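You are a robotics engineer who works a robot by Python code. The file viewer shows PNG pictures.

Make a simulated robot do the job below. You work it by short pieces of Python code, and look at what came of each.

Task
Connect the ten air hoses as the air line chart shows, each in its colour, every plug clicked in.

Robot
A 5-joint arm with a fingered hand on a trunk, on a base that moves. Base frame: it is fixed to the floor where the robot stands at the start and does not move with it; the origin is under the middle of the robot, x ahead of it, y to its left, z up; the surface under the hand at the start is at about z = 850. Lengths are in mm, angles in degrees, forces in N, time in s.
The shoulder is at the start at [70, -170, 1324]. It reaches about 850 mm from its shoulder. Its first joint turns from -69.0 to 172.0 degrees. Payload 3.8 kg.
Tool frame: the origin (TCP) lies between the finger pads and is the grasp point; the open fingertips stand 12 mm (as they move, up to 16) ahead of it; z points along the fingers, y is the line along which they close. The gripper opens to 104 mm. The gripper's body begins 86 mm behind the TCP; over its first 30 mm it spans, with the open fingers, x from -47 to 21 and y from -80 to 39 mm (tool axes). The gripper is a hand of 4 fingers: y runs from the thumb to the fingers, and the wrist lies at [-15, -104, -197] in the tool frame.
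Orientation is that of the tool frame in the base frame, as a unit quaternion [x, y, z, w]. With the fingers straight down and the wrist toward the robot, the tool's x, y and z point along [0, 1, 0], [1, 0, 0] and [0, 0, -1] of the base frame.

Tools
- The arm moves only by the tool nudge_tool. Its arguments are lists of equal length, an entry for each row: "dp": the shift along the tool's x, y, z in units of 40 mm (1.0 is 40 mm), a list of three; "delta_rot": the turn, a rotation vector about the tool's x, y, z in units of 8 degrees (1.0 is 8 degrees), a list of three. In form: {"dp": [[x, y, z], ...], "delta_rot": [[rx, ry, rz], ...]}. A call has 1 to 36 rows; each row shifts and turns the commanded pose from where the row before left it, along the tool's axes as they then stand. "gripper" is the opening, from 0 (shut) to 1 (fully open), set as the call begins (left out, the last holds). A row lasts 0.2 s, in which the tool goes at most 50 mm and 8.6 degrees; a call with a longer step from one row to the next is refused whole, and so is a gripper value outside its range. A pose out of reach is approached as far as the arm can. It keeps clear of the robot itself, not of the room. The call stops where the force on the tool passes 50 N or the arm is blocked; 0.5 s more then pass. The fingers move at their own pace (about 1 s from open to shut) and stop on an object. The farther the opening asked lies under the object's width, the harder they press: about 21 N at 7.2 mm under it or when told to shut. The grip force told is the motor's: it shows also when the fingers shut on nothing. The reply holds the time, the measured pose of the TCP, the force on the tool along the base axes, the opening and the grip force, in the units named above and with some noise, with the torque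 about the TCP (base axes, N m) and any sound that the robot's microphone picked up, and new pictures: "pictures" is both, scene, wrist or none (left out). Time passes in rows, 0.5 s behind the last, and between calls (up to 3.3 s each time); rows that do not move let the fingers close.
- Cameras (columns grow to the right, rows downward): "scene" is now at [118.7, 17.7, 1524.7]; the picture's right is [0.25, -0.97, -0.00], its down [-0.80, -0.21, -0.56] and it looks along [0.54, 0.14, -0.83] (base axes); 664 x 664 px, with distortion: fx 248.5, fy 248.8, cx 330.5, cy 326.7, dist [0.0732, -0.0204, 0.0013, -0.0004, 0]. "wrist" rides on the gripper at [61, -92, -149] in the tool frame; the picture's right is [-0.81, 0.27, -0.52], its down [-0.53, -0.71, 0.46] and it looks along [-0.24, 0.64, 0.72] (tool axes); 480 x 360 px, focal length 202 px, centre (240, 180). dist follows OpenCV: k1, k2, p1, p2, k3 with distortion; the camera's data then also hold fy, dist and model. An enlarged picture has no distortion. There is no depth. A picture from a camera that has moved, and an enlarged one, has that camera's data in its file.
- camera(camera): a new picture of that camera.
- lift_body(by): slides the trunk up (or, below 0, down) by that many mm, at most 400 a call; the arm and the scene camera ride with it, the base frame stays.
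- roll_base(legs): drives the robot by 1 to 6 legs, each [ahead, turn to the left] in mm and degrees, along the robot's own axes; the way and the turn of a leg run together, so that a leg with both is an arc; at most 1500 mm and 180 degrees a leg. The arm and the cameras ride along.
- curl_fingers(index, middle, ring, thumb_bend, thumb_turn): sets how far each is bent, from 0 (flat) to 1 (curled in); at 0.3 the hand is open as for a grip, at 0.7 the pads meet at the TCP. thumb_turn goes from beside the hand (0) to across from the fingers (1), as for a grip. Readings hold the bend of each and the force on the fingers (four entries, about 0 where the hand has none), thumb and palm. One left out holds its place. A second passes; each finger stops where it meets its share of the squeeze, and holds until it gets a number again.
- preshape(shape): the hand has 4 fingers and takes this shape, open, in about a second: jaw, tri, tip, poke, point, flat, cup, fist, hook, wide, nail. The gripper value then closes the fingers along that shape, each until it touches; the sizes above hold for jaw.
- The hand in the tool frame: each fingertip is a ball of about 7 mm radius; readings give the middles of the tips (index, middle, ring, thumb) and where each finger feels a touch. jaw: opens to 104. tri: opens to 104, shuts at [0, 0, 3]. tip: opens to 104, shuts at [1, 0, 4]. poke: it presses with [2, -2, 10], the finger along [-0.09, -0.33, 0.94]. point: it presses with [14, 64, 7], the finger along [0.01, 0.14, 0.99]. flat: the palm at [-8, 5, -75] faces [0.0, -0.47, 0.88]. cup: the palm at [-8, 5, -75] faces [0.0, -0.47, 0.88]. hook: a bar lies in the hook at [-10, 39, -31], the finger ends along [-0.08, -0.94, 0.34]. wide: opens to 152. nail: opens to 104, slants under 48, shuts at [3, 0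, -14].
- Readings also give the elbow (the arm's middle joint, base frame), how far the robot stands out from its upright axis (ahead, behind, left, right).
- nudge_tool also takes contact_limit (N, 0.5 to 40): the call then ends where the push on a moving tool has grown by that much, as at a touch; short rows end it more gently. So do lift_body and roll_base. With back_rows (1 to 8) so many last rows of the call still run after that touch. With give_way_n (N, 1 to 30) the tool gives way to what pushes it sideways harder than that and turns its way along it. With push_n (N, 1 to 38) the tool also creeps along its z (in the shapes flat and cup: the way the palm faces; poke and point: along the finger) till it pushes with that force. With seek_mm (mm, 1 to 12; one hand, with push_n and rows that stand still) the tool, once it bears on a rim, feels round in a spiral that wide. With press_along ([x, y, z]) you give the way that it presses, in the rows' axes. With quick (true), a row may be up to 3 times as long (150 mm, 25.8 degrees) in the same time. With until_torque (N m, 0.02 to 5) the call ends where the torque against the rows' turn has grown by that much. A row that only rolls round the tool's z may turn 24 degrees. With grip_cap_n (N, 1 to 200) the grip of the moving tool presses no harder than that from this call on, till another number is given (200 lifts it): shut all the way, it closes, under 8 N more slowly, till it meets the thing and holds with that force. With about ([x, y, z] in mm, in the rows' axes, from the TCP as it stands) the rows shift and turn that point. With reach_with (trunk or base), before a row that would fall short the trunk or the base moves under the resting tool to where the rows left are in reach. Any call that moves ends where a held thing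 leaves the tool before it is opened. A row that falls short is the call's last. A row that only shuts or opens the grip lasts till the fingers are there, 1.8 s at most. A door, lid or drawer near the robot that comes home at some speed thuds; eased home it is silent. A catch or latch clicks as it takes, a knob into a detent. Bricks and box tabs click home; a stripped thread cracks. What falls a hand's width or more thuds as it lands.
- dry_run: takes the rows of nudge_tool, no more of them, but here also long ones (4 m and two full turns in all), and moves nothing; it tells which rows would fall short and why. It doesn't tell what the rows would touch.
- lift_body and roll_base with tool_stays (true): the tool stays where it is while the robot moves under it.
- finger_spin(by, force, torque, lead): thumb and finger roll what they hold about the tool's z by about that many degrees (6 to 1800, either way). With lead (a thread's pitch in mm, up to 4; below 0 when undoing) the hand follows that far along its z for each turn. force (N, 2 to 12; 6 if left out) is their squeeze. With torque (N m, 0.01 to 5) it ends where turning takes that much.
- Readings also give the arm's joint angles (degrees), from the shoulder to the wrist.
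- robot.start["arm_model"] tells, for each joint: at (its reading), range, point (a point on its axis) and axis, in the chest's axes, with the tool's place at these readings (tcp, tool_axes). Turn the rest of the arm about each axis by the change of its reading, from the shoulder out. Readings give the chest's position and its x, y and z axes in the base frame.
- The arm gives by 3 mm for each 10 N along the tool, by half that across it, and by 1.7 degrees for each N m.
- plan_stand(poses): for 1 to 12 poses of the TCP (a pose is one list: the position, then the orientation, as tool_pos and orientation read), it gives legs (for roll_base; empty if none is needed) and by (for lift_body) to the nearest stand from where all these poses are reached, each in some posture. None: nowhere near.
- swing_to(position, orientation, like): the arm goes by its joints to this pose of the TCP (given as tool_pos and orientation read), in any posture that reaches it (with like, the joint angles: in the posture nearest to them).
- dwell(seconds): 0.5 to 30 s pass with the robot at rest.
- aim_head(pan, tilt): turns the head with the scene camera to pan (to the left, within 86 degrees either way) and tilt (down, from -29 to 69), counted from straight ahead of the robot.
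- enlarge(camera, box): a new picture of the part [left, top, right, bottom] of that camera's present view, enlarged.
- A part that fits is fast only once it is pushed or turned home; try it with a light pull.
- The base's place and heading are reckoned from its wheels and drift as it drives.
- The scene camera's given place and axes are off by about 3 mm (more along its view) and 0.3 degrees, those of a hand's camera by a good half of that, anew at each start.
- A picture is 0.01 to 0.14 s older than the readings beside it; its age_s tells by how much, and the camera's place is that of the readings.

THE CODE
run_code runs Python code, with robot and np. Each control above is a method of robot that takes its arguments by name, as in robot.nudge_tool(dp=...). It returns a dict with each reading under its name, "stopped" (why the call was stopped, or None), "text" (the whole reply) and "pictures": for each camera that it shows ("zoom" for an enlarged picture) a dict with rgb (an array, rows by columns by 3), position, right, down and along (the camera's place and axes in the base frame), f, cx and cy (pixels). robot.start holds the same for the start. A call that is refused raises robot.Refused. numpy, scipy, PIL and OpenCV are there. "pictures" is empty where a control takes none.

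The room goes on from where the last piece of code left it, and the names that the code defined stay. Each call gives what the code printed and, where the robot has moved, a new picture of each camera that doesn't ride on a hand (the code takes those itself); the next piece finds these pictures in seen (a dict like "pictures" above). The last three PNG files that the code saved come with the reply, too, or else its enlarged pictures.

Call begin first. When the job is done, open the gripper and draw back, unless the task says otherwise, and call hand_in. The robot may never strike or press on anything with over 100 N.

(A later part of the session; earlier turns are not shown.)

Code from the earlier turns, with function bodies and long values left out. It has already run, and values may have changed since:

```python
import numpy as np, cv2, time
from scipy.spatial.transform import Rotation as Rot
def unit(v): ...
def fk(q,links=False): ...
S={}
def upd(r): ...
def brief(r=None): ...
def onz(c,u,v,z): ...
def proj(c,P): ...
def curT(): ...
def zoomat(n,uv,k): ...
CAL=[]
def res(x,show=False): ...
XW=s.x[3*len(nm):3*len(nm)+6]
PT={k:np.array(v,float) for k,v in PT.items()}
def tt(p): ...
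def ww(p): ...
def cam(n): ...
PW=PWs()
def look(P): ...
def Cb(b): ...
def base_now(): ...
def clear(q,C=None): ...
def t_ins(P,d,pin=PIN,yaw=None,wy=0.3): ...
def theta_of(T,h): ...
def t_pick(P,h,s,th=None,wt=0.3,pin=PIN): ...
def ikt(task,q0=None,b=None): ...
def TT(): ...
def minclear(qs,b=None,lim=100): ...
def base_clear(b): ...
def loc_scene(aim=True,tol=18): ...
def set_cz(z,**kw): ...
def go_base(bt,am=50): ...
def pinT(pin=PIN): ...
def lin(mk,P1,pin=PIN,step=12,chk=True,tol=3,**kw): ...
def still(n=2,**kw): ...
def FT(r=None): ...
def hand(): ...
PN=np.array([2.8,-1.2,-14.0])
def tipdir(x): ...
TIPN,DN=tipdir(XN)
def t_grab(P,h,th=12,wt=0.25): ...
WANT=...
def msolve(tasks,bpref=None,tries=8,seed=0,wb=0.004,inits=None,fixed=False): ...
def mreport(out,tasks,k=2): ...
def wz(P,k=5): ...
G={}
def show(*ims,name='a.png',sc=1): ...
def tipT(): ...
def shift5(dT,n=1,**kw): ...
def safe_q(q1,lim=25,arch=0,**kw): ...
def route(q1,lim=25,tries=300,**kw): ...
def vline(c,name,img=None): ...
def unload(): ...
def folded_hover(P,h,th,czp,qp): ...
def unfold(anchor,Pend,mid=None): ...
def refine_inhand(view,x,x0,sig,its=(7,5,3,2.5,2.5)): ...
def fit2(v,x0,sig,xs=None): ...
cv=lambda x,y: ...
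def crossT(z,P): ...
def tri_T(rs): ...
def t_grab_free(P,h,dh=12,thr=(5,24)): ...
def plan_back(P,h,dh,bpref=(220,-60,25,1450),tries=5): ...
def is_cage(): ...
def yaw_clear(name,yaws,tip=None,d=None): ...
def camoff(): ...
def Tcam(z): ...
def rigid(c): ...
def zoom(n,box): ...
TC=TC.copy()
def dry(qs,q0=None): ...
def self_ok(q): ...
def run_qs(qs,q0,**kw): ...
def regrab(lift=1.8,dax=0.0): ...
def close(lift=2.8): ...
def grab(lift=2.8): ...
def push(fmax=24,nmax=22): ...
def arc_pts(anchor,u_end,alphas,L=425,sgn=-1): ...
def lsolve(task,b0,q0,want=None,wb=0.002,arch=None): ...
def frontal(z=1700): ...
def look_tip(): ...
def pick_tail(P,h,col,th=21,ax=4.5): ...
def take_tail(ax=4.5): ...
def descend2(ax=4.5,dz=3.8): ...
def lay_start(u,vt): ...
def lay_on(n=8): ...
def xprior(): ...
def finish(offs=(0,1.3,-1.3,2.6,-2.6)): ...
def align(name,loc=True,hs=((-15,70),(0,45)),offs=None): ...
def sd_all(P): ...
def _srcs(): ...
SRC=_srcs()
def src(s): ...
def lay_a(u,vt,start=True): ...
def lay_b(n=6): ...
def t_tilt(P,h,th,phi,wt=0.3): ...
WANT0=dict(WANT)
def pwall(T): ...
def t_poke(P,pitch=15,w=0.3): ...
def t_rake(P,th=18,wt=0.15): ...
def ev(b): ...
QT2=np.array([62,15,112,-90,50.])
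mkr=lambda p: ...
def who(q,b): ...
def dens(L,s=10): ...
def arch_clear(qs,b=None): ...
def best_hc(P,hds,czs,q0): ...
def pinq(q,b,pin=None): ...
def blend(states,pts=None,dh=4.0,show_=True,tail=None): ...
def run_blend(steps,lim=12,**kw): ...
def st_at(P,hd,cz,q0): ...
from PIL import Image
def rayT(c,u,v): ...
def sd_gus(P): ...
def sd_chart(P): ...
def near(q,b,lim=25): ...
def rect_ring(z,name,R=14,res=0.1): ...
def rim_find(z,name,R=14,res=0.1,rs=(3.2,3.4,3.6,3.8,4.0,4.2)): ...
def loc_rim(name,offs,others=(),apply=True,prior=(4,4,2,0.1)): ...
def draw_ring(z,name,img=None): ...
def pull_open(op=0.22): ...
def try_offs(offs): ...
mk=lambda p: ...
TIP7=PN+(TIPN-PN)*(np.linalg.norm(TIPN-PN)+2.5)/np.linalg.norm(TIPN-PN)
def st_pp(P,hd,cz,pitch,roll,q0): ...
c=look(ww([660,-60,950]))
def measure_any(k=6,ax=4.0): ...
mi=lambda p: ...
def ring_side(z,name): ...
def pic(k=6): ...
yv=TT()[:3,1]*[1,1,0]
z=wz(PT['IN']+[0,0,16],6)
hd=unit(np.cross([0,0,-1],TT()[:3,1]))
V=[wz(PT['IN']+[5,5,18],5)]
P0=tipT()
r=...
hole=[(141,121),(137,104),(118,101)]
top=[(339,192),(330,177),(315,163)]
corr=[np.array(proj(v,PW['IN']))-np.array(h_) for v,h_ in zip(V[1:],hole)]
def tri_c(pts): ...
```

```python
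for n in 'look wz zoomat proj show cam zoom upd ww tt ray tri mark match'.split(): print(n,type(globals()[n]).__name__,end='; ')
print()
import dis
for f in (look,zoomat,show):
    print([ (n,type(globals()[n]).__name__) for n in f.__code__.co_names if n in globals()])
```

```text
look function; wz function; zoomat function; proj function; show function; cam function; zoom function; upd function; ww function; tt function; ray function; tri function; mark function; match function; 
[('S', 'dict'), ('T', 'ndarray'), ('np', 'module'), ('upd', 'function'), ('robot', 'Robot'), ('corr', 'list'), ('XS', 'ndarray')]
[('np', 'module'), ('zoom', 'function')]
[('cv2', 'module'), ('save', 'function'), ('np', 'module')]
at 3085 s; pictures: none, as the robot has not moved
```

```python
CORR_=corr
import subprocess
print(subprocess.run("cd /workdir/runs/start0; ls | grep -v png | head -100; grep -n 'def corr' -A8 *.py *.txt | head -80; grep -ln 'corr(' *.py *.txt",shell=True,capture_output=True,text=True).stdout)
import gc,types
print([(f.__name__,f.__code__.co_filename,f.__code__.co_firstlineno) for f in gc.get_objects() if isinstance(f,types.FunctionType) and f.__name__=='corr'])
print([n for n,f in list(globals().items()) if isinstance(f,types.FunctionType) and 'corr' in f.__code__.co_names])
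```

```text
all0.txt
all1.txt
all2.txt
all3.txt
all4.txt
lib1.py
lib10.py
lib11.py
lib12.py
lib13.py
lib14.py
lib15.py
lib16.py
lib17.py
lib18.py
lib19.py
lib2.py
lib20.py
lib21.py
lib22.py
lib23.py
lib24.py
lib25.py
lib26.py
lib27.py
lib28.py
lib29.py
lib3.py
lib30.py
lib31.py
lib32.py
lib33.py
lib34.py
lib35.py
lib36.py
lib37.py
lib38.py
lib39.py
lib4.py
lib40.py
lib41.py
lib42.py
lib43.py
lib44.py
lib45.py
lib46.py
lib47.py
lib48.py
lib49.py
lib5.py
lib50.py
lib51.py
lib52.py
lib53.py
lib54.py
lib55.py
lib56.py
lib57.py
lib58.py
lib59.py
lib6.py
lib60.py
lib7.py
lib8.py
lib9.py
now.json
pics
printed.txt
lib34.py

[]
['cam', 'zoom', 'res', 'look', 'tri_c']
at 3085 s; pictures: none, as the robot has not moved
```

```python
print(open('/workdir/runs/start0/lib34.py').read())
print(subprocess.run("cd /workdir/runs/start0; grep -n 'corr' *.py *.txt | head -20; grep -n 'XS\\b' *.py | head; grep -n 'XW\\b' *.py | head",shell=True,capture_output=True,text=True).stdout)
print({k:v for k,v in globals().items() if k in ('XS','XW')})
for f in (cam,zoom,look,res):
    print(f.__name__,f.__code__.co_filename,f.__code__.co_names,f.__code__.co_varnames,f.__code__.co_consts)
```

```text
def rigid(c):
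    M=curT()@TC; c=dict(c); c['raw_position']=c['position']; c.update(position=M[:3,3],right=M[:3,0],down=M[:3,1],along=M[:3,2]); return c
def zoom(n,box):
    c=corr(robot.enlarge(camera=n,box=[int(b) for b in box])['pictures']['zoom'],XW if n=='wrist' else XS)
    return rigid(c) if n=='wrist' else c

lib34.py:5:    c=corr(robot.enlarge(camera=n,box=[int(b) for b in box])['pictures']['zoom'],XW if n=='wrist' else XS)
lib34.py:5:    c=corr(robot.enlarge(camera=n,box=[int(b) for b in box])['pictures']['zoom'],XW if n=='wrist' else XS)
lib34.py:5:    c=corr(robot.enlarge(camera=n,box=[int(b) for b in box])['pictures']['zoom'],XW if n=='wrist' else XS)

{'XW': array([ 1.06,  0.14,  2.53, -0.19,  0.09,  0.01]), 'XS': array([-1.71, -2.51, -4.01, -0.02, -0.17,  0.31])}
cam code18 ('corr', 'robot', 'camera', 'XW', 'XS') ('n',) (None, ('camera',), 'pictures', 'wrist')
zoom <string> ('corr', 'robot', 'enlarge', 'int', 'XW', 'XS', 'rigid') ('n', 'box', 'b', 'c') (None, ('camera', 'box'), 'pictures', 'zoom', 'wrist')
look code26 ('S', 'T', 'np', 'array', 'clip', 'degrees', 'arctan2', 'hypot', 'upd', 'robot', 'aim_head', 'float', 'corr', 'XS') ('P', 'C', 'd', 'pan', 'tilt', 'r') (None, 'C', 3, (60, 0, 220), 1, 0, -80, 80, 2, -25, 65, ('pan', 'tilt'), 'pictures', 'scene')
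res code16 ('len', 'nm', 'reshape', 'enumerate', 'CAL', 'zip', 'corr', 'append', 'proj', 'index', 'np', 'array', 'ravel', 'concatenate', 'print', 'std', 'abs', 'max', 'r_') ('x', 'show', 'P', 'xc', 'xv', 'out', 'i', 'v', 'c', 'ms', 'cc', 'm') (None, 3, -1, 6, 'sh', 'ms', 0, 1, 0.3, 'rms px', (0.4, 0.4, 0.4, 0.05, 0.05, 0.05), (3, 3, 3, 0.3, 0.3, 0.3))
at 3085 s; pictures: none, as the robot has not moved
```

```python
raw=[]
for i in range(6):
    r_=robot.camera(camera='wrist'); p=r_['pictures']['wrist']
    M=np.eye(4); M[:3,:3]=np.c_[p['right'],p['down'],p['along']]; M[:3,3]=p['position']
    raw.append(np.linalg.inv(curT())@M)
Mr=np.mean(raw,0); print(Mr.round(3)); print(TC.round(3))
D=np.linalg.inv(Mr)@TC; print('in cam frame',D[:3,3],np.degrees(Rot.from_matrix(D[:3,:3]).as_rotvec()),'XW',XW)
print('std',np.std([m[:3,3] for m in raw],0))
print([k for k in r_])
print(type(CAL),len(CAL),[type(x) for x in CAL[0]] if isinstance(CAL[0],(list,tuple)) else CAL[0].keys())
dis.dis(res)
```

```text
2 (-1)
                LOAD_CONST               1 (3)
                CALL                     2
                STORE_FAST_LOAD_FAST    32 (P, x)
                LOAD_CONST               1 (3)
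                LOAD_GLOBAL              1 (len + NULL)
                LOAD_GLOBAL              2 (nm)
                CALL                     1
                BINARY_OP                5 (*)
                LOAD_CONST               1 (3)
                LOAD_GLOBAL              1 (len + NULL)
                LOAD_GLOBAL              2 (nm)
                CALL                     1
                BINARY_OP                5 (*)
                LOAD_CONST               3 (6)
                BINARY_OP                0 (+)
                BINARY_SLICE
                STORE_FAST_LOAD_FAST    48 (xc, x)
                LOAD_CONST               1 (3)
                LOAD_GLOBAL              1 (len + NULL)
                LOAD_GLOBAL              2 (nm)
                CALL                     1
                BINARY_OP                5 (*)
                LOAD_CONST               3 (6)
                BINARY_OP                0 (+)
                LOAD_CONST               0 (None)
                BINARY_SLICE
                LOAD_ATTR                5 (reshape + NULL|self)
                LOAD_CONST               2 (-1)
                LOAD_CONST               3 (6)
                CALL                     2
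                STORE_FAST               4 (xv)
                BUILD_LIST               0
                STORE_FAST               5 (out)

  13            LOAD_GLOBAL              7 (enumerate + NULL)
                LOAD_GLOBAL              8 (CAL)
                CALL                     1
                GET_ITER
        L1:     FOR_ITER               183 (to L13)
                UNPACK_SEQUENCE          2
                STORE_FAST_STORE_FAST  103 (i, v)

  14            LOAD_GLOBAL             11 (zip + NULL)
                LOAD_FAST                7 (v)
                LOAD_CONST               4 ('sh')
                BINARY_SUBSCR
                LOAD_FAST                7 (v)
                LOAD_CONST               5 ('ms')
                BINARY_SUBSCR
                CALL                     2
                GET_ITER
        L2:     FOR_ITER               156 (to L12)
                UNPACK_SEQUENCE          2
                STORE_FAST_STORE_FAST  137 (c, ms)

  15            LOAD_FAST                9 (ms)
                TO_BOOL
                POP_JUMP_IF_TRUE         2 (to L3)
                JUMP_BACKWARD           14 (to L2)

  16    L3:     LOAD_GLOBAL             13 (corr + NULL)
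                LOAD_FAST_LOAD_FAST    131 (c, xc)
                LOAD_FAST_LOAD_FAST     70 (xv, i)
                BINARY_SUBSCR
                BINARY_OP                0 (+)
                CALL                     2
                STORE_FAST              10 (cc)

  17            LOAD_FAST                5 (out)
                LOAD_ATTR               15 (append + NULL|self)
                LOAD_GLOBAL             17 (proj + NULL)
                LOAD_FAST_LOAD_FAST    162 (cc, P)
                LOAD_FAST                9 (ms)
                GET_ITER
                LOAD_FAST_AND_CLEAR     11 (m)
                SWAP                     2
        L4:     BUILD_LIST               0
                SWAP                     2
                GET_ITER
        L5:     FOR_ITER                27 (to L6)
                STORE_FAST              11 (m)
                LOAD_GLOBAL              2 (nm)
                LOAD_ATTR               19 (index + NULL|self)
                LOAD_FAST               11 (m)
                LOAD_CONST               6 (0)
                BINARY_SUBSCR
                CALL                     1
                LIST_APPEND              2
                JUMP_BACKWARD           29 (to L5)
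        L6:     END_FOR
                POP_TOP
        L7:     SWAP                     2
                STORE_FAST              11 (m)
                BINARY_SUBSCR
                CALL                     2
                LOAD_GLOBAL             20 (np)
                LOAD_ATTR               23 (array + NULL|self)
                LOAD_FAST                9 (ms)
                GET_ITER
                LOAD_FAST_AND_CLEAR     11 (m)
                SWAP                     2
        L8:     BUILD_LIST               0
                SWAP                     2
                GET_ITER
        L9:     FOR_ITER                 7 (to L10)
                STORE_FAST_LOAD_FAST   187 (m, m)
                LOAD_CONST               7 (1)
                LOAD_CONST               0 (None)
                BINARY_SLICE
                LIST_APPEND              2
                JUMP_BACKWARD            9 (to L9)
       L10:     END_FOR
                POP_TOP
       L11:     SWAP                     2
                STORE_FAST              11 (m)
                CALL                     1
                BINARY_OP               10 (-)
                LOAD_CONST               8 (0.3)
                BINARY_OP               11 (/)
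                LOAD_ATTR               25 (ravel + NULL|self)
                CALL                     0
                CALL                     1
                POP_TOP
                JUMP_BACKWARD          158 (to L2)

  14   L12:     END_FOR
                POP_TOP
                JUMP_BACKWARD          185 (to L1)

  13   L13:     END_FOR
                POP_TOP

  18            LOAD_GLOBAL             20 (np)
                LOAD_ATTR               27 (concatenate + NULL|self)
                LOAD_FAST                5 (out)
                CALL                     1
                STORE_FAST               5 (out)

  19            LOAD_FAST                1 (show)
                TO_BOOL
                POP_JUMP_IF_FALSE       66 (to L14)
                LOAD_GLOBAL             29 (print + NULL)
                LOAD_CONST               9 ('rms px')
                LOAD_FAST                5 (out)
                LOAD_ATTR               31 (std + NULL|self)
                CALL                     0
                LOAD_CONST               8 (0.3)
                BINARY_OP                5 (*)
                LOAD_GLOBAL             20 (np)
                LOAD_ATTR               33 (abs + NULL|self)
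                LOAD_FAST                5 (out)
                CALL                     1
                LOAD_ATTR               35 (max + NULL|self)
                CALL                     0
                LOAD_CONST               8 (0.3)
                BINARY_OP                5 (*)
                CALL                     3
                POP_TOP

  20   L14:     LOAD_GLOBAL             20 (np)
                LOAD_ATTR               36 (r_)
                LOAD_FAST_LOAD_FAST     84 (out, xv)
                BUILD_LIST               0
                LOAD_CONST              10 ((0.4, 0.4, 0.4, 0.05, 0.05, 0.05))
                LIST_EXTEND              1
                BINARY_OP               11 (/)
                LOAD_ATTR               25 (ravel + NULL|self)
                CALL                     0
                LOAD_FAST                3 (xc)
                BUILD_LIST               0
                LOAD_CONST              11 ((3, 3, 3, 0.3, 0.3, 0.3))
                LIST_EXTEND              1
                BINARY_OP               11 (/)
                BUILD_TUPLE              3
                BINARY_SUBSCR
                RETURN_VALUE

  --   L15:     SWAP                     2
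                POP_TOP

  17            SWAP                     2
                STORE_FAST              11 (m)
                RERAISE                  0

  --   L16:     SWAP                     2
                POP_TOP

  17            SWAP                     2
                STORE_FAST              11 (m)
                RERAISE                  0
ExceptionTable:
  L4 to L7 -> L15 [10]
  L8 to L11 -> L16 [9]
at 3085 s; pictures: none, as the robot has not moved
```

```python
print(Mr.round(3)); print(TC.round(3))
D=np.linalg.inv(Mr)@TC; print('in cam frame',D[:3,3],np.degrees(Rot.from_matrix(D[:3,:3]).as_rotvec()),'XW',XW)
print('std',np.std([m[:3,3] for m in raw],0))
# stored corrected zooms against the mount
for v in V[1:]: print(np.c_[v['right'],v['down'],v['along']].T@(v['raw_position']-v['position']))
```

```text
[[  -0.81   -0.53   -0.24   58.36]
 [   0.28   -0.71    0.65  -91.51]
 [  -0.52    0.46    0.72 -149.06]
 [   0.      0.      0.      1.  ]]
[[  -0.81   -0.53   -0.25   59.63]
 [   0.27   -0.72    0.64  -89.05]
 [  -0.52    0.45    0.72 -148.78]
 [   0.      0.      0.      1.  ]]
in cam frame [-0.48 -2.31  1.48] [-0.3   0.26  0.01] XW [ 1.06  0.14  2.53 -0.19  0.09  0.01]
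std [0. 0. 0.]
[0.12 2.69 0.13]
[ 0.42  2.21 -0.3 ]
[1.54 2.45 1.07]
at 3085 s; pictures: none, as the robot has not moved
```

```python
open('/workdir/runs/start0/lib61.py','w').write('''
def corr(c,x):
    c=dict(c); R=np.c_[c['right'],c['down'],c['along']]; R2=R@Rot.from_rotvec(np.radians(x[3:6])).as_matrix()
    c.update(position=np.array(c['position'],float)+R@np.array(x[:3]),right=R2[:,0],down=R2[:,1],along=R2[:,2]); return c
''')
exec(open('/workdir/runs/start0/lib61.py').read())
import types
FUNCS={n:f for n,f in globals().items() if isinstance(f,types.FunctionType)}
missing=set()
for n,f in FUNCS.items():
    for m in f.__code__.co_names:
        if m in SRC and not isinstance(globals().get(m),types.FunctionType): missing.add(m)
print('clobbered',missing)
z=wz(PT['IN'],6); P_,s_,r_,uv_,im_=rim_find(z,'IN'); print(P_-PT['IN'],s_)
tks=[t_grab((785,-15),90,20,wt=0.1),t_ins(PT['IN']-[0,0,12],DN,pin=TIP7,yaw=117,wy=0.3)]
WANT.update({'hand-chart':10,'hand-blocks':2,'arm-chart':38})
o=msolve(tks,bpref=(100,-300,62,1400),tries=3,wb=0.002); mreport(o,tks,2)
WANT.update(WANT0)
for uv in ((45,-282),(80,-300),(110,-310),(130,-300)):
    out=[]
    for hd_ in range(40,72,4):
        for cz in (1250,1300,1350,1400,1450):
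            b=np.array([uv[0],uv[1],hd_,cz],float); q,e=ikt(t_grab((780,-20),90,20,wt=0.01),np.array([25,15,50,-35,55.]),b)
            if e>0.6 or q[2]<20 or base_clear(b)['col']<35: continue
            c_=clear(q,b); th_=theta_of(Cb(b)@fk(q),90); a_=arch_clear([q],b)
            out.append((round(min(c_['arm-chart']-10,c_['arm-blocks'],a_+25,30-2*max(0,th_-20))),hd_,cz,q.round(0),round(th_),round(c_['arm-chart']),round(a_)))
    out.sort(key=lambda t:-t[0]); print(uv,out[:3])
```

```text
clobbered set()
[-2.7 -2.8  0. ] 1.0514032
cost 0.0 b [ 138. -311.   62. 1387.] q [ 15.  25.  63. -45.  70.] yh -0 err 0.0 {'hand-table': 0, 'arm-chart': 38} {}
cost 0.0 b [ 138. -311.   62. 1400.] q [-15.  22.  89.   8. -62.] yh 117 err 0.0 {'hand-blocks': 3, 'arm-chart': 46, 'hand-chart': 11} {}

cost 0.0 b [ 147. -373.   65. 1303.] q [ 19.  26.  75. -62.  70.] yh 0 err 0.0 {'hand-table': 0, 'arm-blocks': 48} {}
cost 0.0 b [ 147. -373.   65. 1411.] q [ -8.  17.  82.   7. -66.] yh 117 err 0.0 {'hand-blocks': 3, 'arm-chart': 46, 'hand-chart': 11} {}

(45, -282) [(8, 40, 1250, array([ 43.,  10.,  52., -55.,  42.]), 20, 18, 62), (5, 44, 1250, array([ 41.,  15.,  56., -59.,  44.]), 17, 15, 66), (2, 48, 1250, array([ 39.,  19.,  59., -62.,  45.]), 14, 12, 68)]
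(80, -300) [(28, 44, 1250, array([ 35.,  12.,  66., -61.,  48.]), 21, 38, 47), (26, 48, 1250, array([ 33.,  17.,  68., -65.,  49.]), 18, 36, 47), (23, 52, 1250, array([ 32.,  21.,  70., -68.,  51.]), 14, 33, 48)]
(110, -310) [(30, 52, 1250, array([ 27.,  19.,  78., -70.,  54.]), 17, 49, 32), (30, 52, 1300, array([ 25.,  18.,  70., -59.,  56.]), 19, 42, 35), (30, 56, 1250, array([ 26.,  24.,  79., -74.,  56.]), 13, 46, 34)]
(130, -300) [(30, 52, 1250, array([ 23.,  20.,  84., -72.,  56.]), 17, 55, 26), (30, 52, 1300, array([ 21.,  19.,  77., -61.,  58.]), 20, 49, 27), (30, 56, 1250, array([ 22.,  24.,  86., -77.,  57.]), 13, 52, 25)]
at 3085 s; pictures: 3752_zoom.png
```

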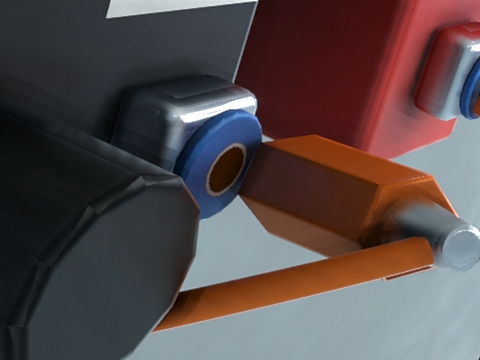

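```python
rows=[]
for i in range(8):
    still(1); z=wz(PT['IN'],6); P_,s_,r_,uv_,im_=rim_find(z,'IN')
    Rc=np.c_[z['right'],z['down'],z['along']]
    rows.append(np.r_[Rc.T@(z['raw_position']-z['position']),(P_-PT['IN'])[:2],tipT()-PT['IN'],r_])
rows=np.array(rows); print(rows.round(1)); print(rows.mean(0).round(2),rows.std(0).round(2))
show(im_)
```

```text
[[ 1.5  2.5  1.1 -2.7 -2.9 -3.8  0.7 76.2  3.2]
 [ 1.5  2.5  1.  -2.7 -2.8 -3.8  0.7 76.2  3.2]
 [ 1.6  2.4  1.  -2.6 -2.8 -3.7  0.7 76.2  3.2]
 [ 1.6  2.4  1.  -2.6 -2.8 -3.7  0.7 76.2  3.2]
 [ 1.6  2.4  1.  -2.6 -2.8 -3.7  0.7 76.2  3.2]
 [ 1.6  2.4  1.  -2.7 -2.8 -3.7  0.7 76.2  3.2]
 [ 1.6  2.4  1.  -2.7 -2.8 -3.7  0.7 76.2  3.2]
 [ 1.6  2.4  1.  -2.6 -2.8 -3.7  0.7 76.2  3.2]]
[ 1.54  2.46  0.98 -2.65 -2.81 -3.71  0.71 76.19  3.2 ] [0.02 0.04 0.03 0.05 0.03 0.04 0.02 0.   0.  ]
at 3088 s; pictures: scene, a.png
```

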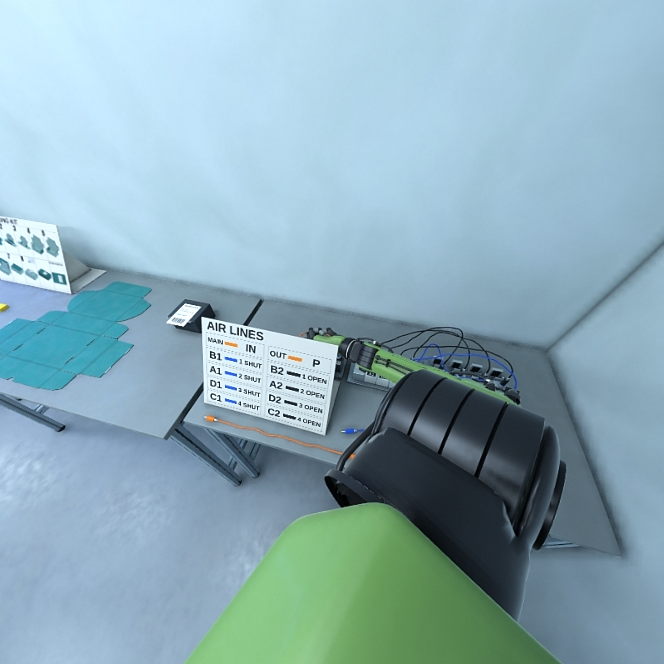

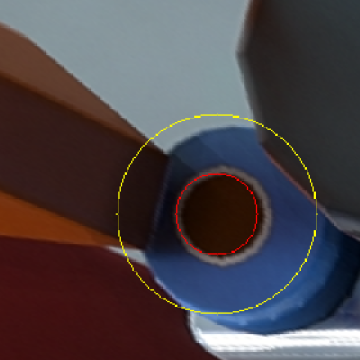

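```python
open('/workdir/runs/start0/lib62.py','w').write('''
def exit_chart():
    b=base_now(); P=tipT()
    s1=st_at((700,P[1]-10,1030),b[2]-1,min(1478,b[3]+38),S['q']); s2=st_at((700,-120,1110),b[2]-8,1478,s1[2])
    st=blend([s1,s2],dh=4,show_=False); run_blend(st)
''')
exec(open('/workdir/runs/start0/lib62.py').read())
b=base_now(); P_=tipT()
s1=st_at((700,P_[1]-10,1030),b[2]-1,1478,S['q']); s2=st_at((700,-120,1110),b[2]-8,1478,s1[2])
steps=blend([s1,s2],dh=4)
run_blend(steps); print(pinT(PN))
route(QT2); go_base((130,-305,55)); loc_scene()
```

```text
64 1458 [-14.  43.  82.  15. -41.] P [ 675.  -38. 1041.] d [ 0. -0. -1.] mid [ 673.  -32. 1022.] {'arm-chart': 43, 'hand-chart': 20} 36 | {'arm-chart': 45, 'hand-chart': 24} 45 
63 1478 [-12.  43.  80.  15. -40.] P [ 697.  -43. 1063.] d [ 0. -0. -1.] mid [ 694.  -37. 1043.] {'arm-chart': 44, 'hand-chart': 24} 45 | {'hand-chart': 33} 56 
60 1478 [-17.  51.  85.  19. -34.] P [ 697.  -82. 1103.] d [-0.  0. -1.] mid [ 683.  -43. 1103.] {'hand-chart': 33} 62 | {} 40 
56 1478 [-21.  61.  89.  24. -27.] P [ 697. -122. 1142.] d [ 0. -0. -1.] mid [ 686.  -83. 1142.] {} 40 | {} 30 
[ 696.7  -124.35 1142.31]
legs [[0.0, 3.0], [-191.0, 0.0], [0.0, -21.0], [231.0, 0.0], [0.0, 16.0]]
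base [ 129.94 -303.79   55.26 1476.79]
frame: n 1 shift [ 1.32  0.47  0.   -0.03] rms 0.00
at 3110 s; pictures: scene, 3782_zoom.png, 3783_zoom.png
```

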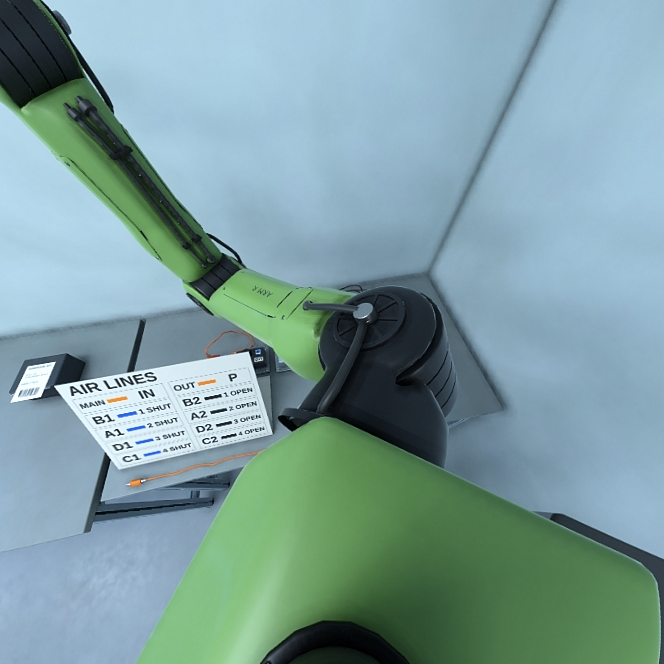

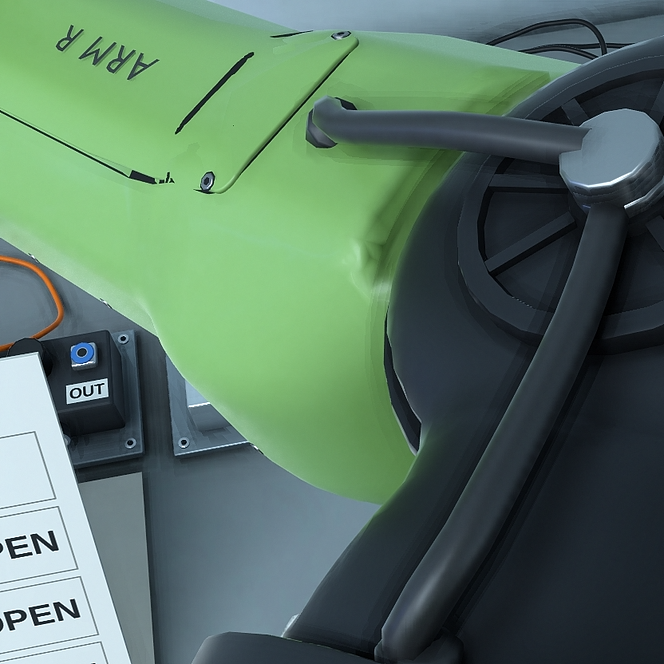

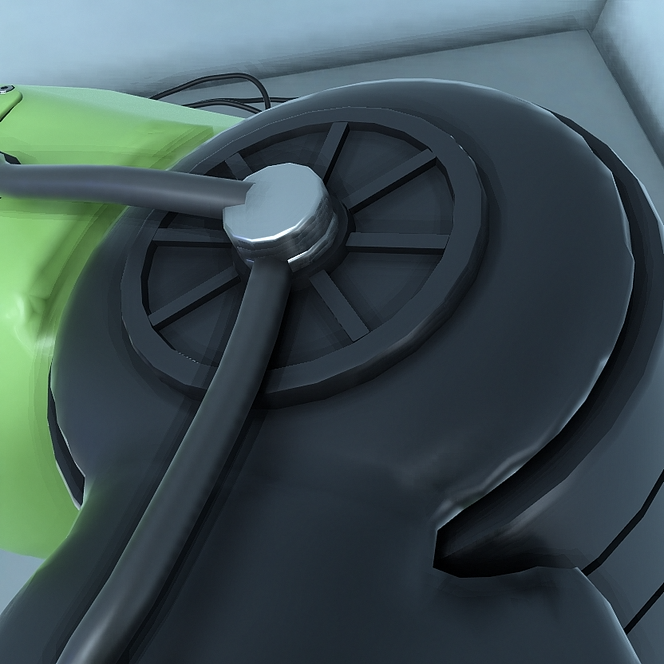

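```python
mkb=lambda p:t_pick(p,90,1,18,wt=0.01,pin=PN)
qh,e=ikt(mkb(np.array([790,-60,1060.])),np.array([10,20,90,-65,55.])); print(qh,e,minclear([qh]),arch_clear([qh]))
route(qh,gripper=0.24); still(2)
WB=cam('wrist'); c=look(ww([720,-40,900])); ZS=zoomat('scene',proj(c,ww([710,-30,900])),6)
ZW=wz(np.array([700,-40,900.]),2)
show(ZW['rgb'],ZS['rgb'])
```

```text
[ 19.95  25.63  82.87 -74.65  55.38] 0.09574174966639108 {'arm-chart': 90} 89.93130889832148
at 3117 s; pictures: scene, a.png
```

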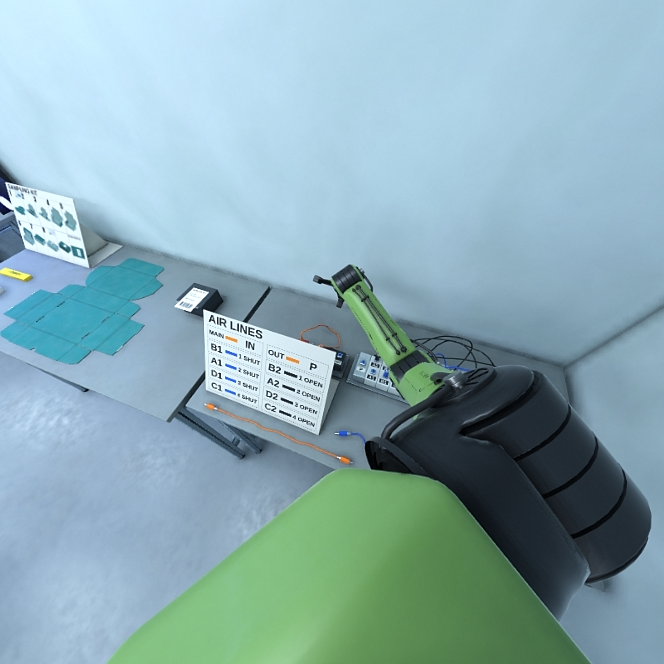

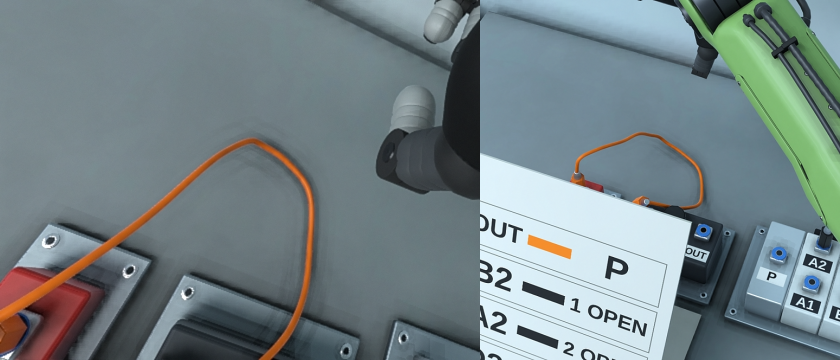

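```python
def tri2(obs):
    A=np.zeros((3,3)); b=np.zeros(3); R=[]
    for v,p in obs:
        o,d=rayT(v,*p); M=np.eye(3)-np.outer(d,d); A+=M; b+=M@o; R.append((o,d))
    P=np.linalg.solve(A,b); return P.round(1),round(float(np.linalg.norm(np.cross(P-R[0][0],R[0][1]))),1)
k=664/360
for pw,ps in (((253,141),(165,133)),((311,195),(218,168)),((287,336),(219,203))):
    print(tri2([(ZW,pw),(ZS,(ps[0]*k,ps[1]*k))]),tt(onz(ZW,pw[0],pw[1],854)).round(0))
Image.fromarray(ZS['rgb']).resize((1000,1000),Image.LANCZOS).save('a.png')
```

```text
(array([773.2,   5.6, 899.8]), 9.1) [789.   1. 854.]
(array([769. , -56.7, 860.2]), 0.7) [771. -58. 854.]
(array([694.1, -78. , 899.8]), 5.3) [690. -81. 854.]
at 3117 s; pictures: a.png
```

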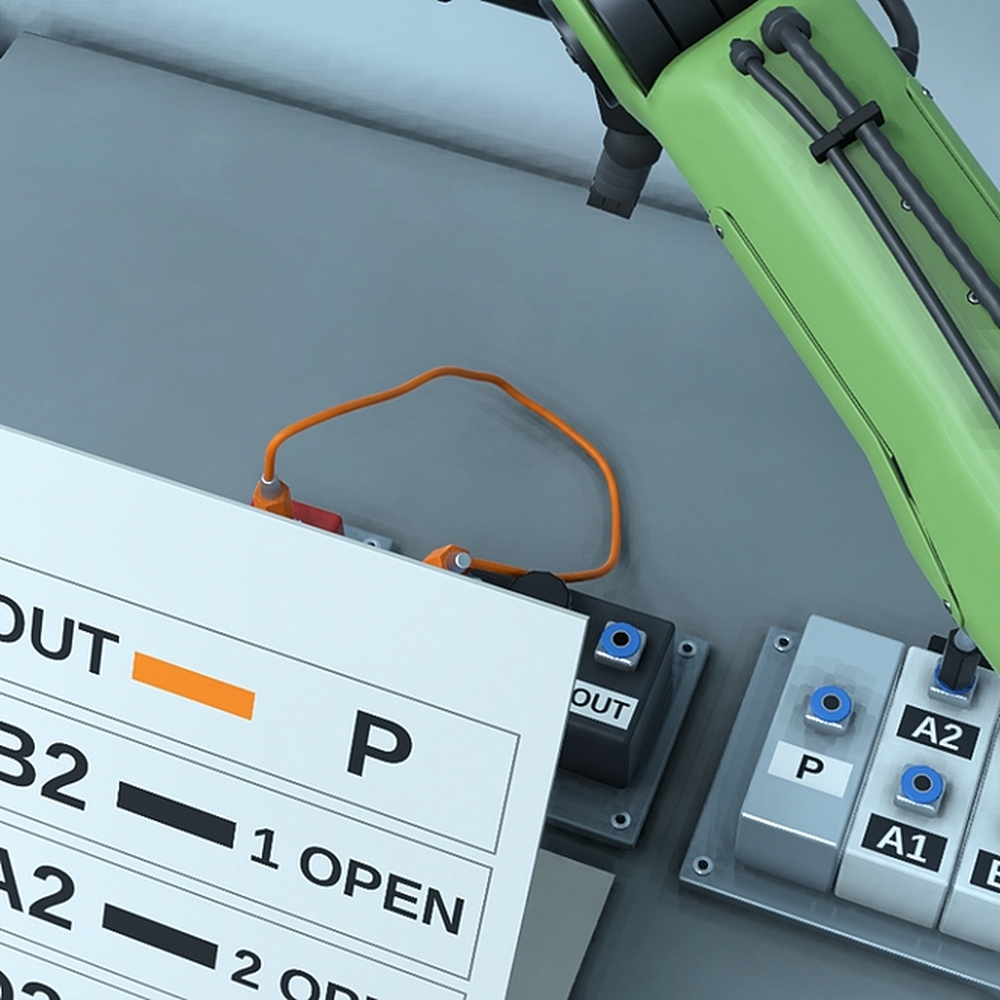

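```python
mkh=lambda p:t_pick(p,76,1,18,wt=0.01,pin=PN)
for hd_,cz in ((55,1477),(55,1400),(55,1350),(60,1400),(60,1350)):
    b=base_now(); b[2:]=hd_,cz; q,e=ikt(mkh(np.array([773,-42,859.])),S['q'],b)
    print(hd_,cz,q.round(0),'e %.1f th %.0f'%(e,theta_of(Cb(b)@fk(q),76)),minclear([q],b,lim=60),round(arch_clear([q],b)))
for hh in (84,90):
  for hd_,cz in ((55,1400),(55,1350),(55,1300),(60,1400),(60,1350)):
    b=base_now(); b[2:]=hd_,cz; q,e=ikt(t_pick(np.array([775,-35,859.]),hh,1,18,wt=0.01,pin=PN),S['q'],b)
    print(hh,hd_,cz,q.round(0),'e %.1f th %.0f'%(e,theta_of(Cb(b)@fk(q),hh)),minclear([q],b,lim=60),round(arch_clear([q],b)))
```

```text
55 1477 [32. 17.  8.  7. 78.] e 6.1 th 41 {'hand-table': -6, 'arm-blocks': 34, 'hand-blocks': 5, 'arm-chart': 29} 18
55 1400 [ 11.  21.  58. -19.  89.] e 5.1 th 46 {'hand-table': -10, 'arm-blocks': 18, 'hand-blocks': -4} 5
55 1350 [  9.  23.  74. -36.  88.] e 4.1 th 42 {'hand-table': -7, 'arm-blocks': 30, 'hand-blocks': 0} 6
60 1400 [  9.  25.  65. -35.  89.] e 5.3 th 34 {'hand-table': -3, 'arm-blocks': 51, 'hand-blocks': 14, 'arm-chart': 59} 16
60 1350 [  7.  28.  78. -48.  90.] e 3.5 th 32 {'hand-table': -1, 'arm-blocks': 51, 'hand-blocks': 14} 4
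84 55 1400 [ 13.  20.  59. -24.  78.] e 0.2 th 39 {'hand-table': -3, 'arm-blocks': 34, 'hand-blocks': 6} 19
84 55 1350 [ 12.  22.  73. -44.  75.] e 0.1 th 31 {'hand-table': 0, 'arm-blocks': 48, 'hand-blocks': 15} 16
84 55 1300 [ 15.  23.  83. -60.  71.] e 0.1 th 25 {'hand-table': 0, 'arm-blocks': 51, 'hand-blocks': 23, 'arm-chart': 59} 18
84 60 1400 [  8.  25.  61. -21.  88.] e 0.4 th 41 {'hand-table': -5, 'arm-blocks': 28, 'hand-blocks': 3} 8
84 60 1350 [ 10.  27.  76. -51.  78.] e 0.1 th 25 {'hand-table': 0, 'arm-blocks': 54, 'hand-blocks': 22, 'arm-chart': 54} 7
90 55 1400 [ 17.  20.  60. -39.  63.] e 0.1 th 23 {'hand-table': 0, 'arm-blocks': 59, 'hand-blocks': 24, 'arm-chart': 43} 34
90 55 1350 [ 17.  21.  72. -53.  62.] e 0.0 th 19 {'hand-table': 0, 'hand-blocks': 24, 'arm-chart': 48} 21
90 55 1300 [ 18.  22.  81. -66.  60.] e 0.0 th 16 {'hand-table': 0, 'arm-blocks': 59, 'hand-blocks': 24, 'arm-chart': 52} 22
90 60 1400 [ 14.  24.  63. -43.  68.] e 0.0 th 19 {'hand-table': 0, 'hand-blocks': 24, 'arm-chart': 40} 32
90 60 1350 [ 14.  26.  74. -58.  65.] e 0.0 th 14 {'hand-table': 0, 'hand-blocks': 24, 'arm-chart': 42} 8
at 3117 s; pictures: none, as the robot has not moved
```

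```python
mkh=lambda p:t_pick(p,88,1,18,wt=0.01,pin=PN)
b=base_now(); b[3]=1335; q,e=ikt(mkh(np.array([780,-68,925.])),np.array([15,22,85,-65,62.]),b); print(minclear([q],b),arch_clear([q],b),minclear([q]))
safe_q(q,lim=15); W1=wz(np.array([775,-30,858.]),3)
set_cz(1335,contact_limit=5); brief(); still(2)
W2=wz(np.array([775,-30,858.]),3); c=cam('scene'); ZS=zoomat('scene',proj(c,ww([770,-30,870])),8)
def grid_on(z,us,vs,h):
    im=z['rgb'].copy()
    for u_ in us:
        for v_ in vs:
            p=proj(z,ww([u_,v_,h])); cv2.circle(im,(int(p[0]),int(p[1])),2,(255,0,0) if (u_,v_)==(775,-35) else (255,255,0),-1)
    return im
show(grid_on(W1,(755,775,795),(-55,-35,-15),853.5),grid_on(W2,(755,775,795),(-55,-35,-15),853.5),grid_on(ZS,(755,775,795),(-55,-35,-15),853.5))
```

```text
{'hand-table': 66, 'arm-blocks': 94, 'hand-blocks': 50, 'arm-chart': 36} -5.855797856969438 {'arm-chart': 93}
t 3126.8 p [746.9, 248.0, 911.3] q [ 17.4  26.3  87.3 -76.8  58.8] F [0.7, -0.5, -0.4] w 25.3 ff 0.0 base [241.4, -228.5, 78.4] cz 1337.3 stop None
at 3127 s; pictures: scene, a.png
```

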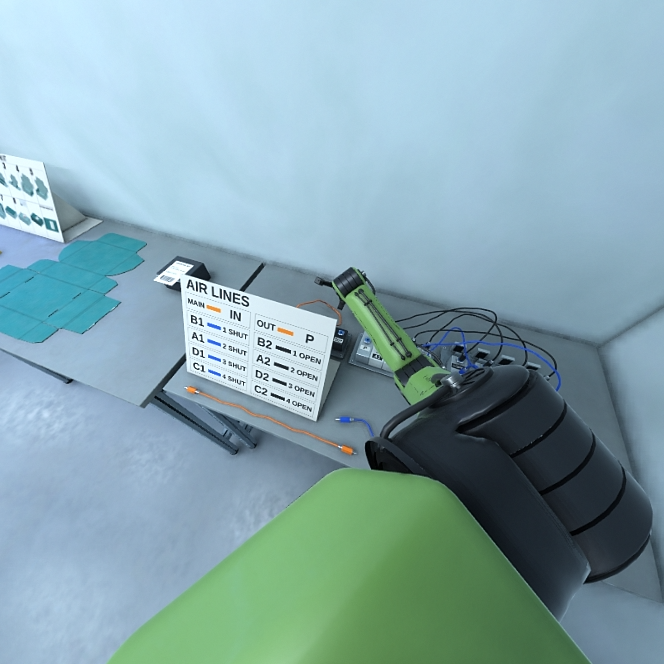

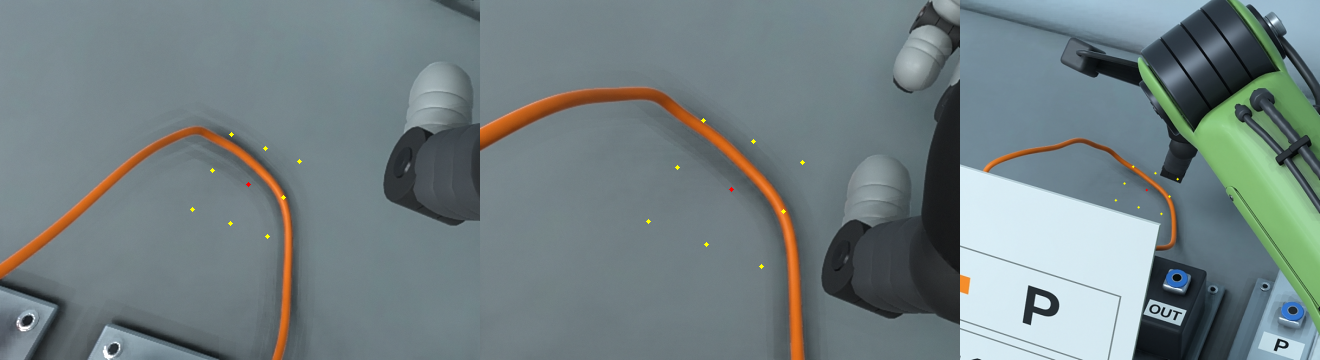

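```python
Ph_=np.array([780.5,-43,856.])
for z_,st in ((30,10),(12,5),(2.5,2.5)):
    lin(mkh,Ph_+[0,0,z_],pin=PN,step=st,contact_limit=3,chk=False,tol=4)
    if S['r']['stopped']: brief(); break
still(2); print(pinT(PN),FT()); i0=wz(Ph_,4)['rgb']
r=still(12,gripper=0.0,grip_cap_n=7); hand(); print(r.get('touch'),FT())
lin(mkh,pinT(PN)+[0,0,20],pin=PN,step=4,chk=False,contact_limit=3); still(2); hand(); print(S['r'].get('touch'),FT())
show(i0,wz(pinT(PN),4)['rgb'],cam('wrist')['rgb'])
```

```text
[782.15 -42.01 858.65] [ 0.06 -0.24  0.03]
w 0.1 ff 3.1 fF [0.0, 0.0, 0.1, 0.1, 0.4, 0.0] tips [4.2, 3.7, -12.2] [2.8, -10.5, -13.4]
[None, None, None, [-0.6, -4.6, -6.0]] [0.06 0.08 0.42]
w 0.1 ff 6.0 fF [0.0, 0.0, 0.0, 0.1, 0.0, 0.0] tips [4.6, 3.1, -13.1] [3.0, -10.5, -14.3]
None [ 0.12  0.15 -0.2 ]
at 3139 s; pictures: scene, a.png
```

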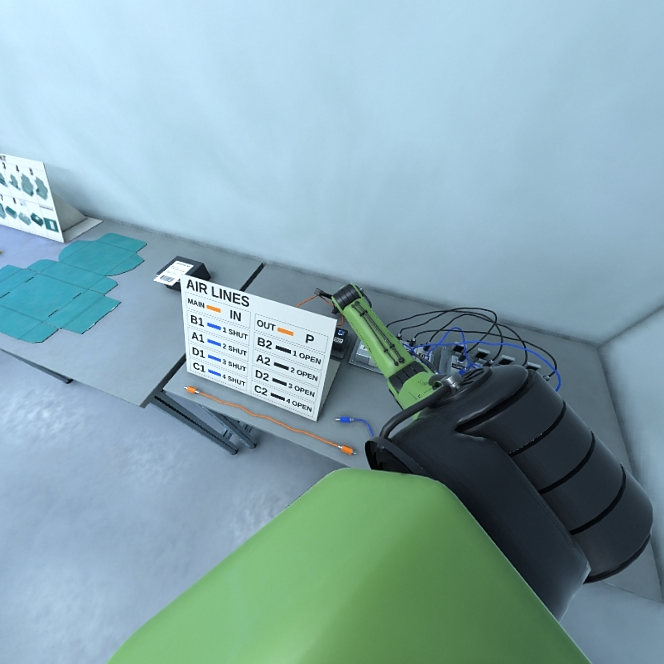

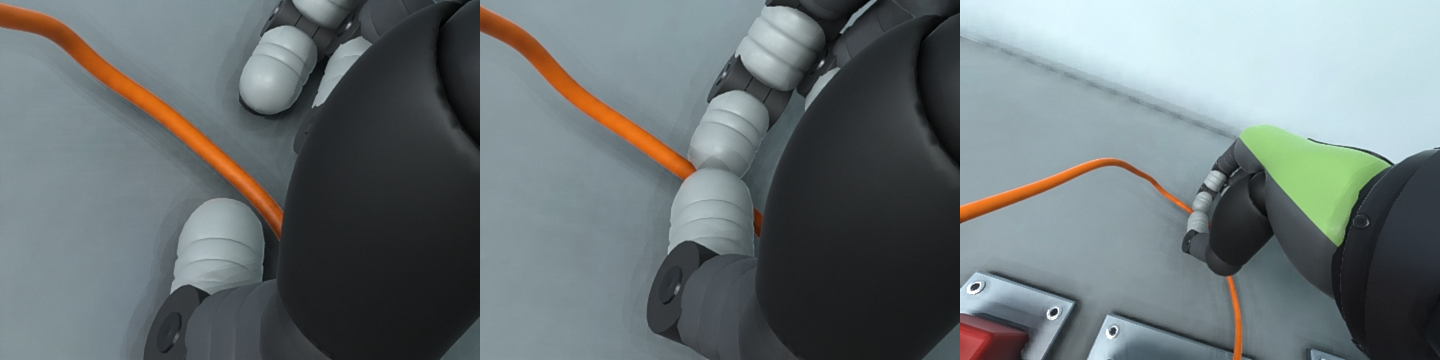

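```python
still(5,gripper=0.2)
Ph_=np.array([779.5,-43,856.])
lin(mkh,Ph_+[0,0,8],pin=PN,step=4,contact_limit=3,chk=False,tol=4)
lin(mkh,Ph_+[0,0,-3],pin=PN,step=1.2,contact_limit=2.5,chk=False,tol=4)
dn=TT()[:3,:3].T@[0,0,-1.]; r=still(4,push_n=3.0,press_along=dn.tolist()); print(pinT(PN),FT(),r.get('touch')); i0=wz(Ph_,4)['rgb']
r=still(12,gripper=0.0,grip_cap_n=5,push_n=3.0,press_along=dn.tolist()); hand(); print(pinT(PN),r.get('touch'),FT())
lin(mkh,pinT(PN)+[0,0,22],pin=PN,step=4,chk=False); still(2); hand(); print(S['r'].get('touch'),FT())
show(i0,wz(pinT(PN),4)['rgb'],cam('wrist')['rgb'])
```

```text
[779.58 -43.52 857.72] [ 0.68 -0.07  2.79] [None, None, None, [-2.1, -21.2, -6.3]]
w 0.0 ff 4.8 fF [1.0, 0.0, 0.0, 0.0, 2.1, 0.1] tips [5.0, 3.8, -14.0] [2.6, -11.4, -15.4]
[779.2  -44.36 857.02] [[0.4, 6.7, -7.8], None, None, [-0.7, -6.9, -7.9]] [-0.18 -0.01  2.78]
w 0.0 ff 2.8 fF [0.0, 0.0, 0.0, 0.0, 0.0, 0.0] tips [3.3, 4.3, -13.0] [2.6, -11.4, -15.4]
None [ 0.29 -0.01 -0.17]
at 3151 s; pictures: scene, a.png
```

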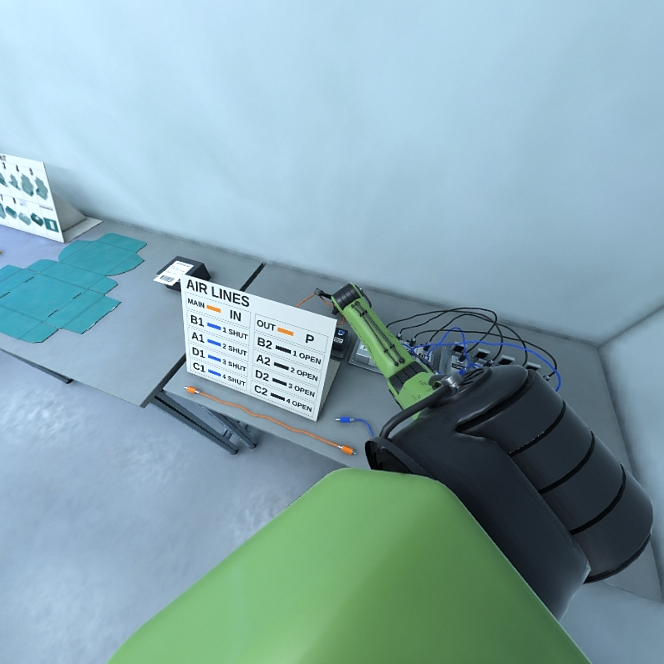

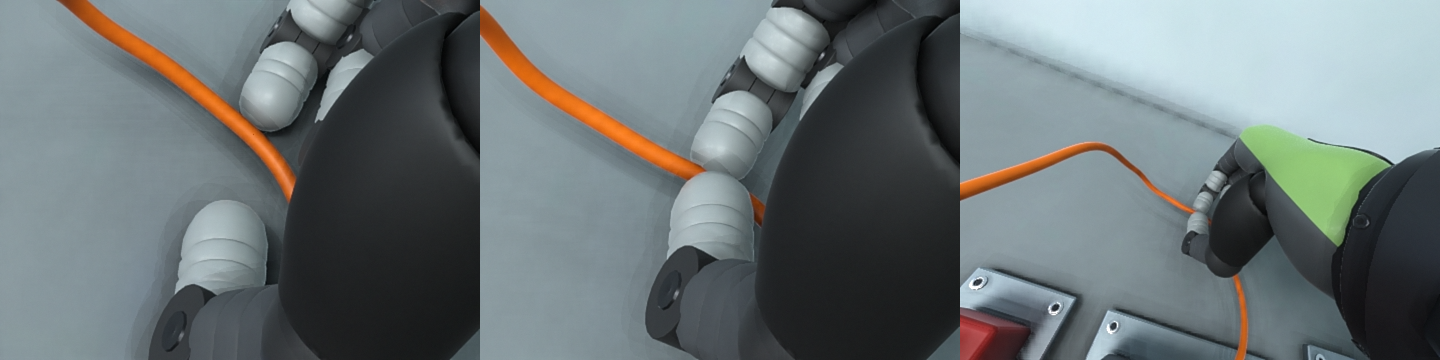

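```python
still(2,gripper=0.0,grip_cap_n=8)
lin(mkh,pinT(PN)+[0,0,45],pin=PN,step=5,chk=False,contact_limit=3); still(2); hand(); print(S['r'].get('touch'),FT())
c=cam('scene'); show(wz(pinT(PN),4)['rgb'],cam('wrist')['rgb'],zoomat('scene',proj(c,ww([740,-30,900])),7)['rgb'])
```

```text
w 0.0 ff 4.0 fF [0.1, 0.0, 0.0, 0.0, 0.1, 0.1] tips [3.3, 4.3, -13.0] [2.6, -11.4, -15.4]
None [ 0.15  0.34 -0.38]
at 3154 s; pictures: scene, a.png
```

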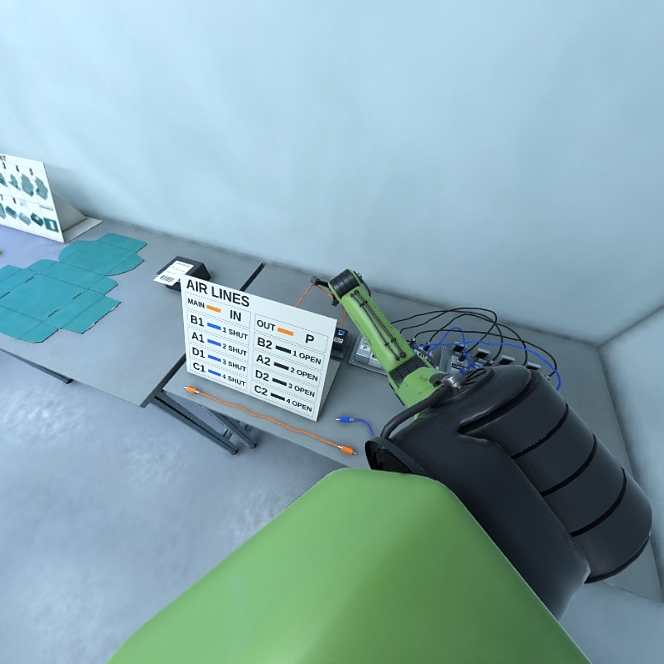

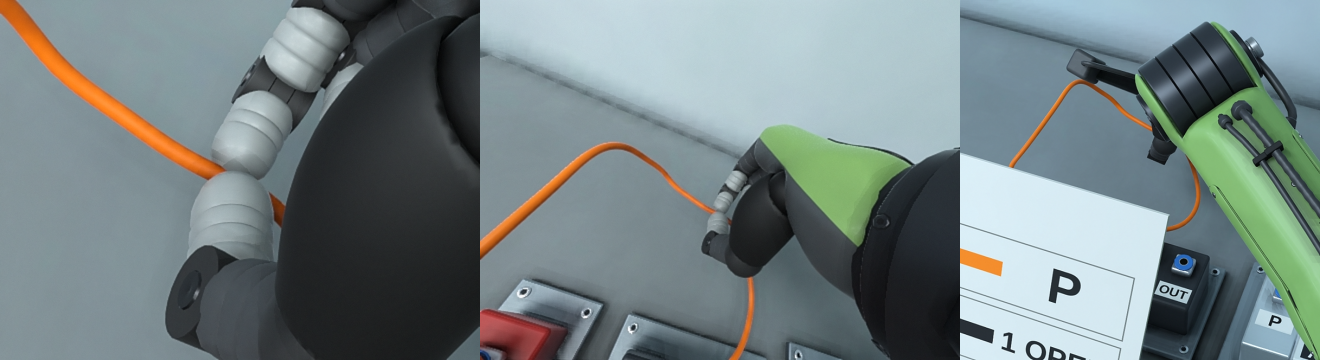

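```python
lin(mkh,np.array([790,-35,965.]),pin=PN,step=6,contact_limit=3); brief()
set_cz(1420,contact_limit=3); brief(); upd(robot.dwell(seconds=1))
c=cam('scene'); i1=zoomat('scene',proj(c,ww([730,-40,940])),5)['rgb']; i2=cam('wrist')['rgb']
show(i1,i2); print(pinT(PN))
```

```text
t 3156.2 p [742.1, 280.7, 950.7] q [ 23.7  24.9  86.4 -80.1  57.3] F [0.0, 0.0, 0.1] w 0.0 ff 3.7 base [241.4, -228.5, 78.4] cz 1337.3 stop None
   >> joints allow a turn about the tool's z of: [0.0, 0.0]
t 3161.9 p [742.8, 280.2, 1032.6] q [ 23.8  24.9  86.5 -80.3  57.3] F [0.0, -0.2, -0.4] w 0.0 ff 3.6 base [241.4, -228.5, 78.4] cz 1417.9 stop None
[ 790.56  -35.97 1048.17]
at 3163 s; pictures: scene, a.png
```

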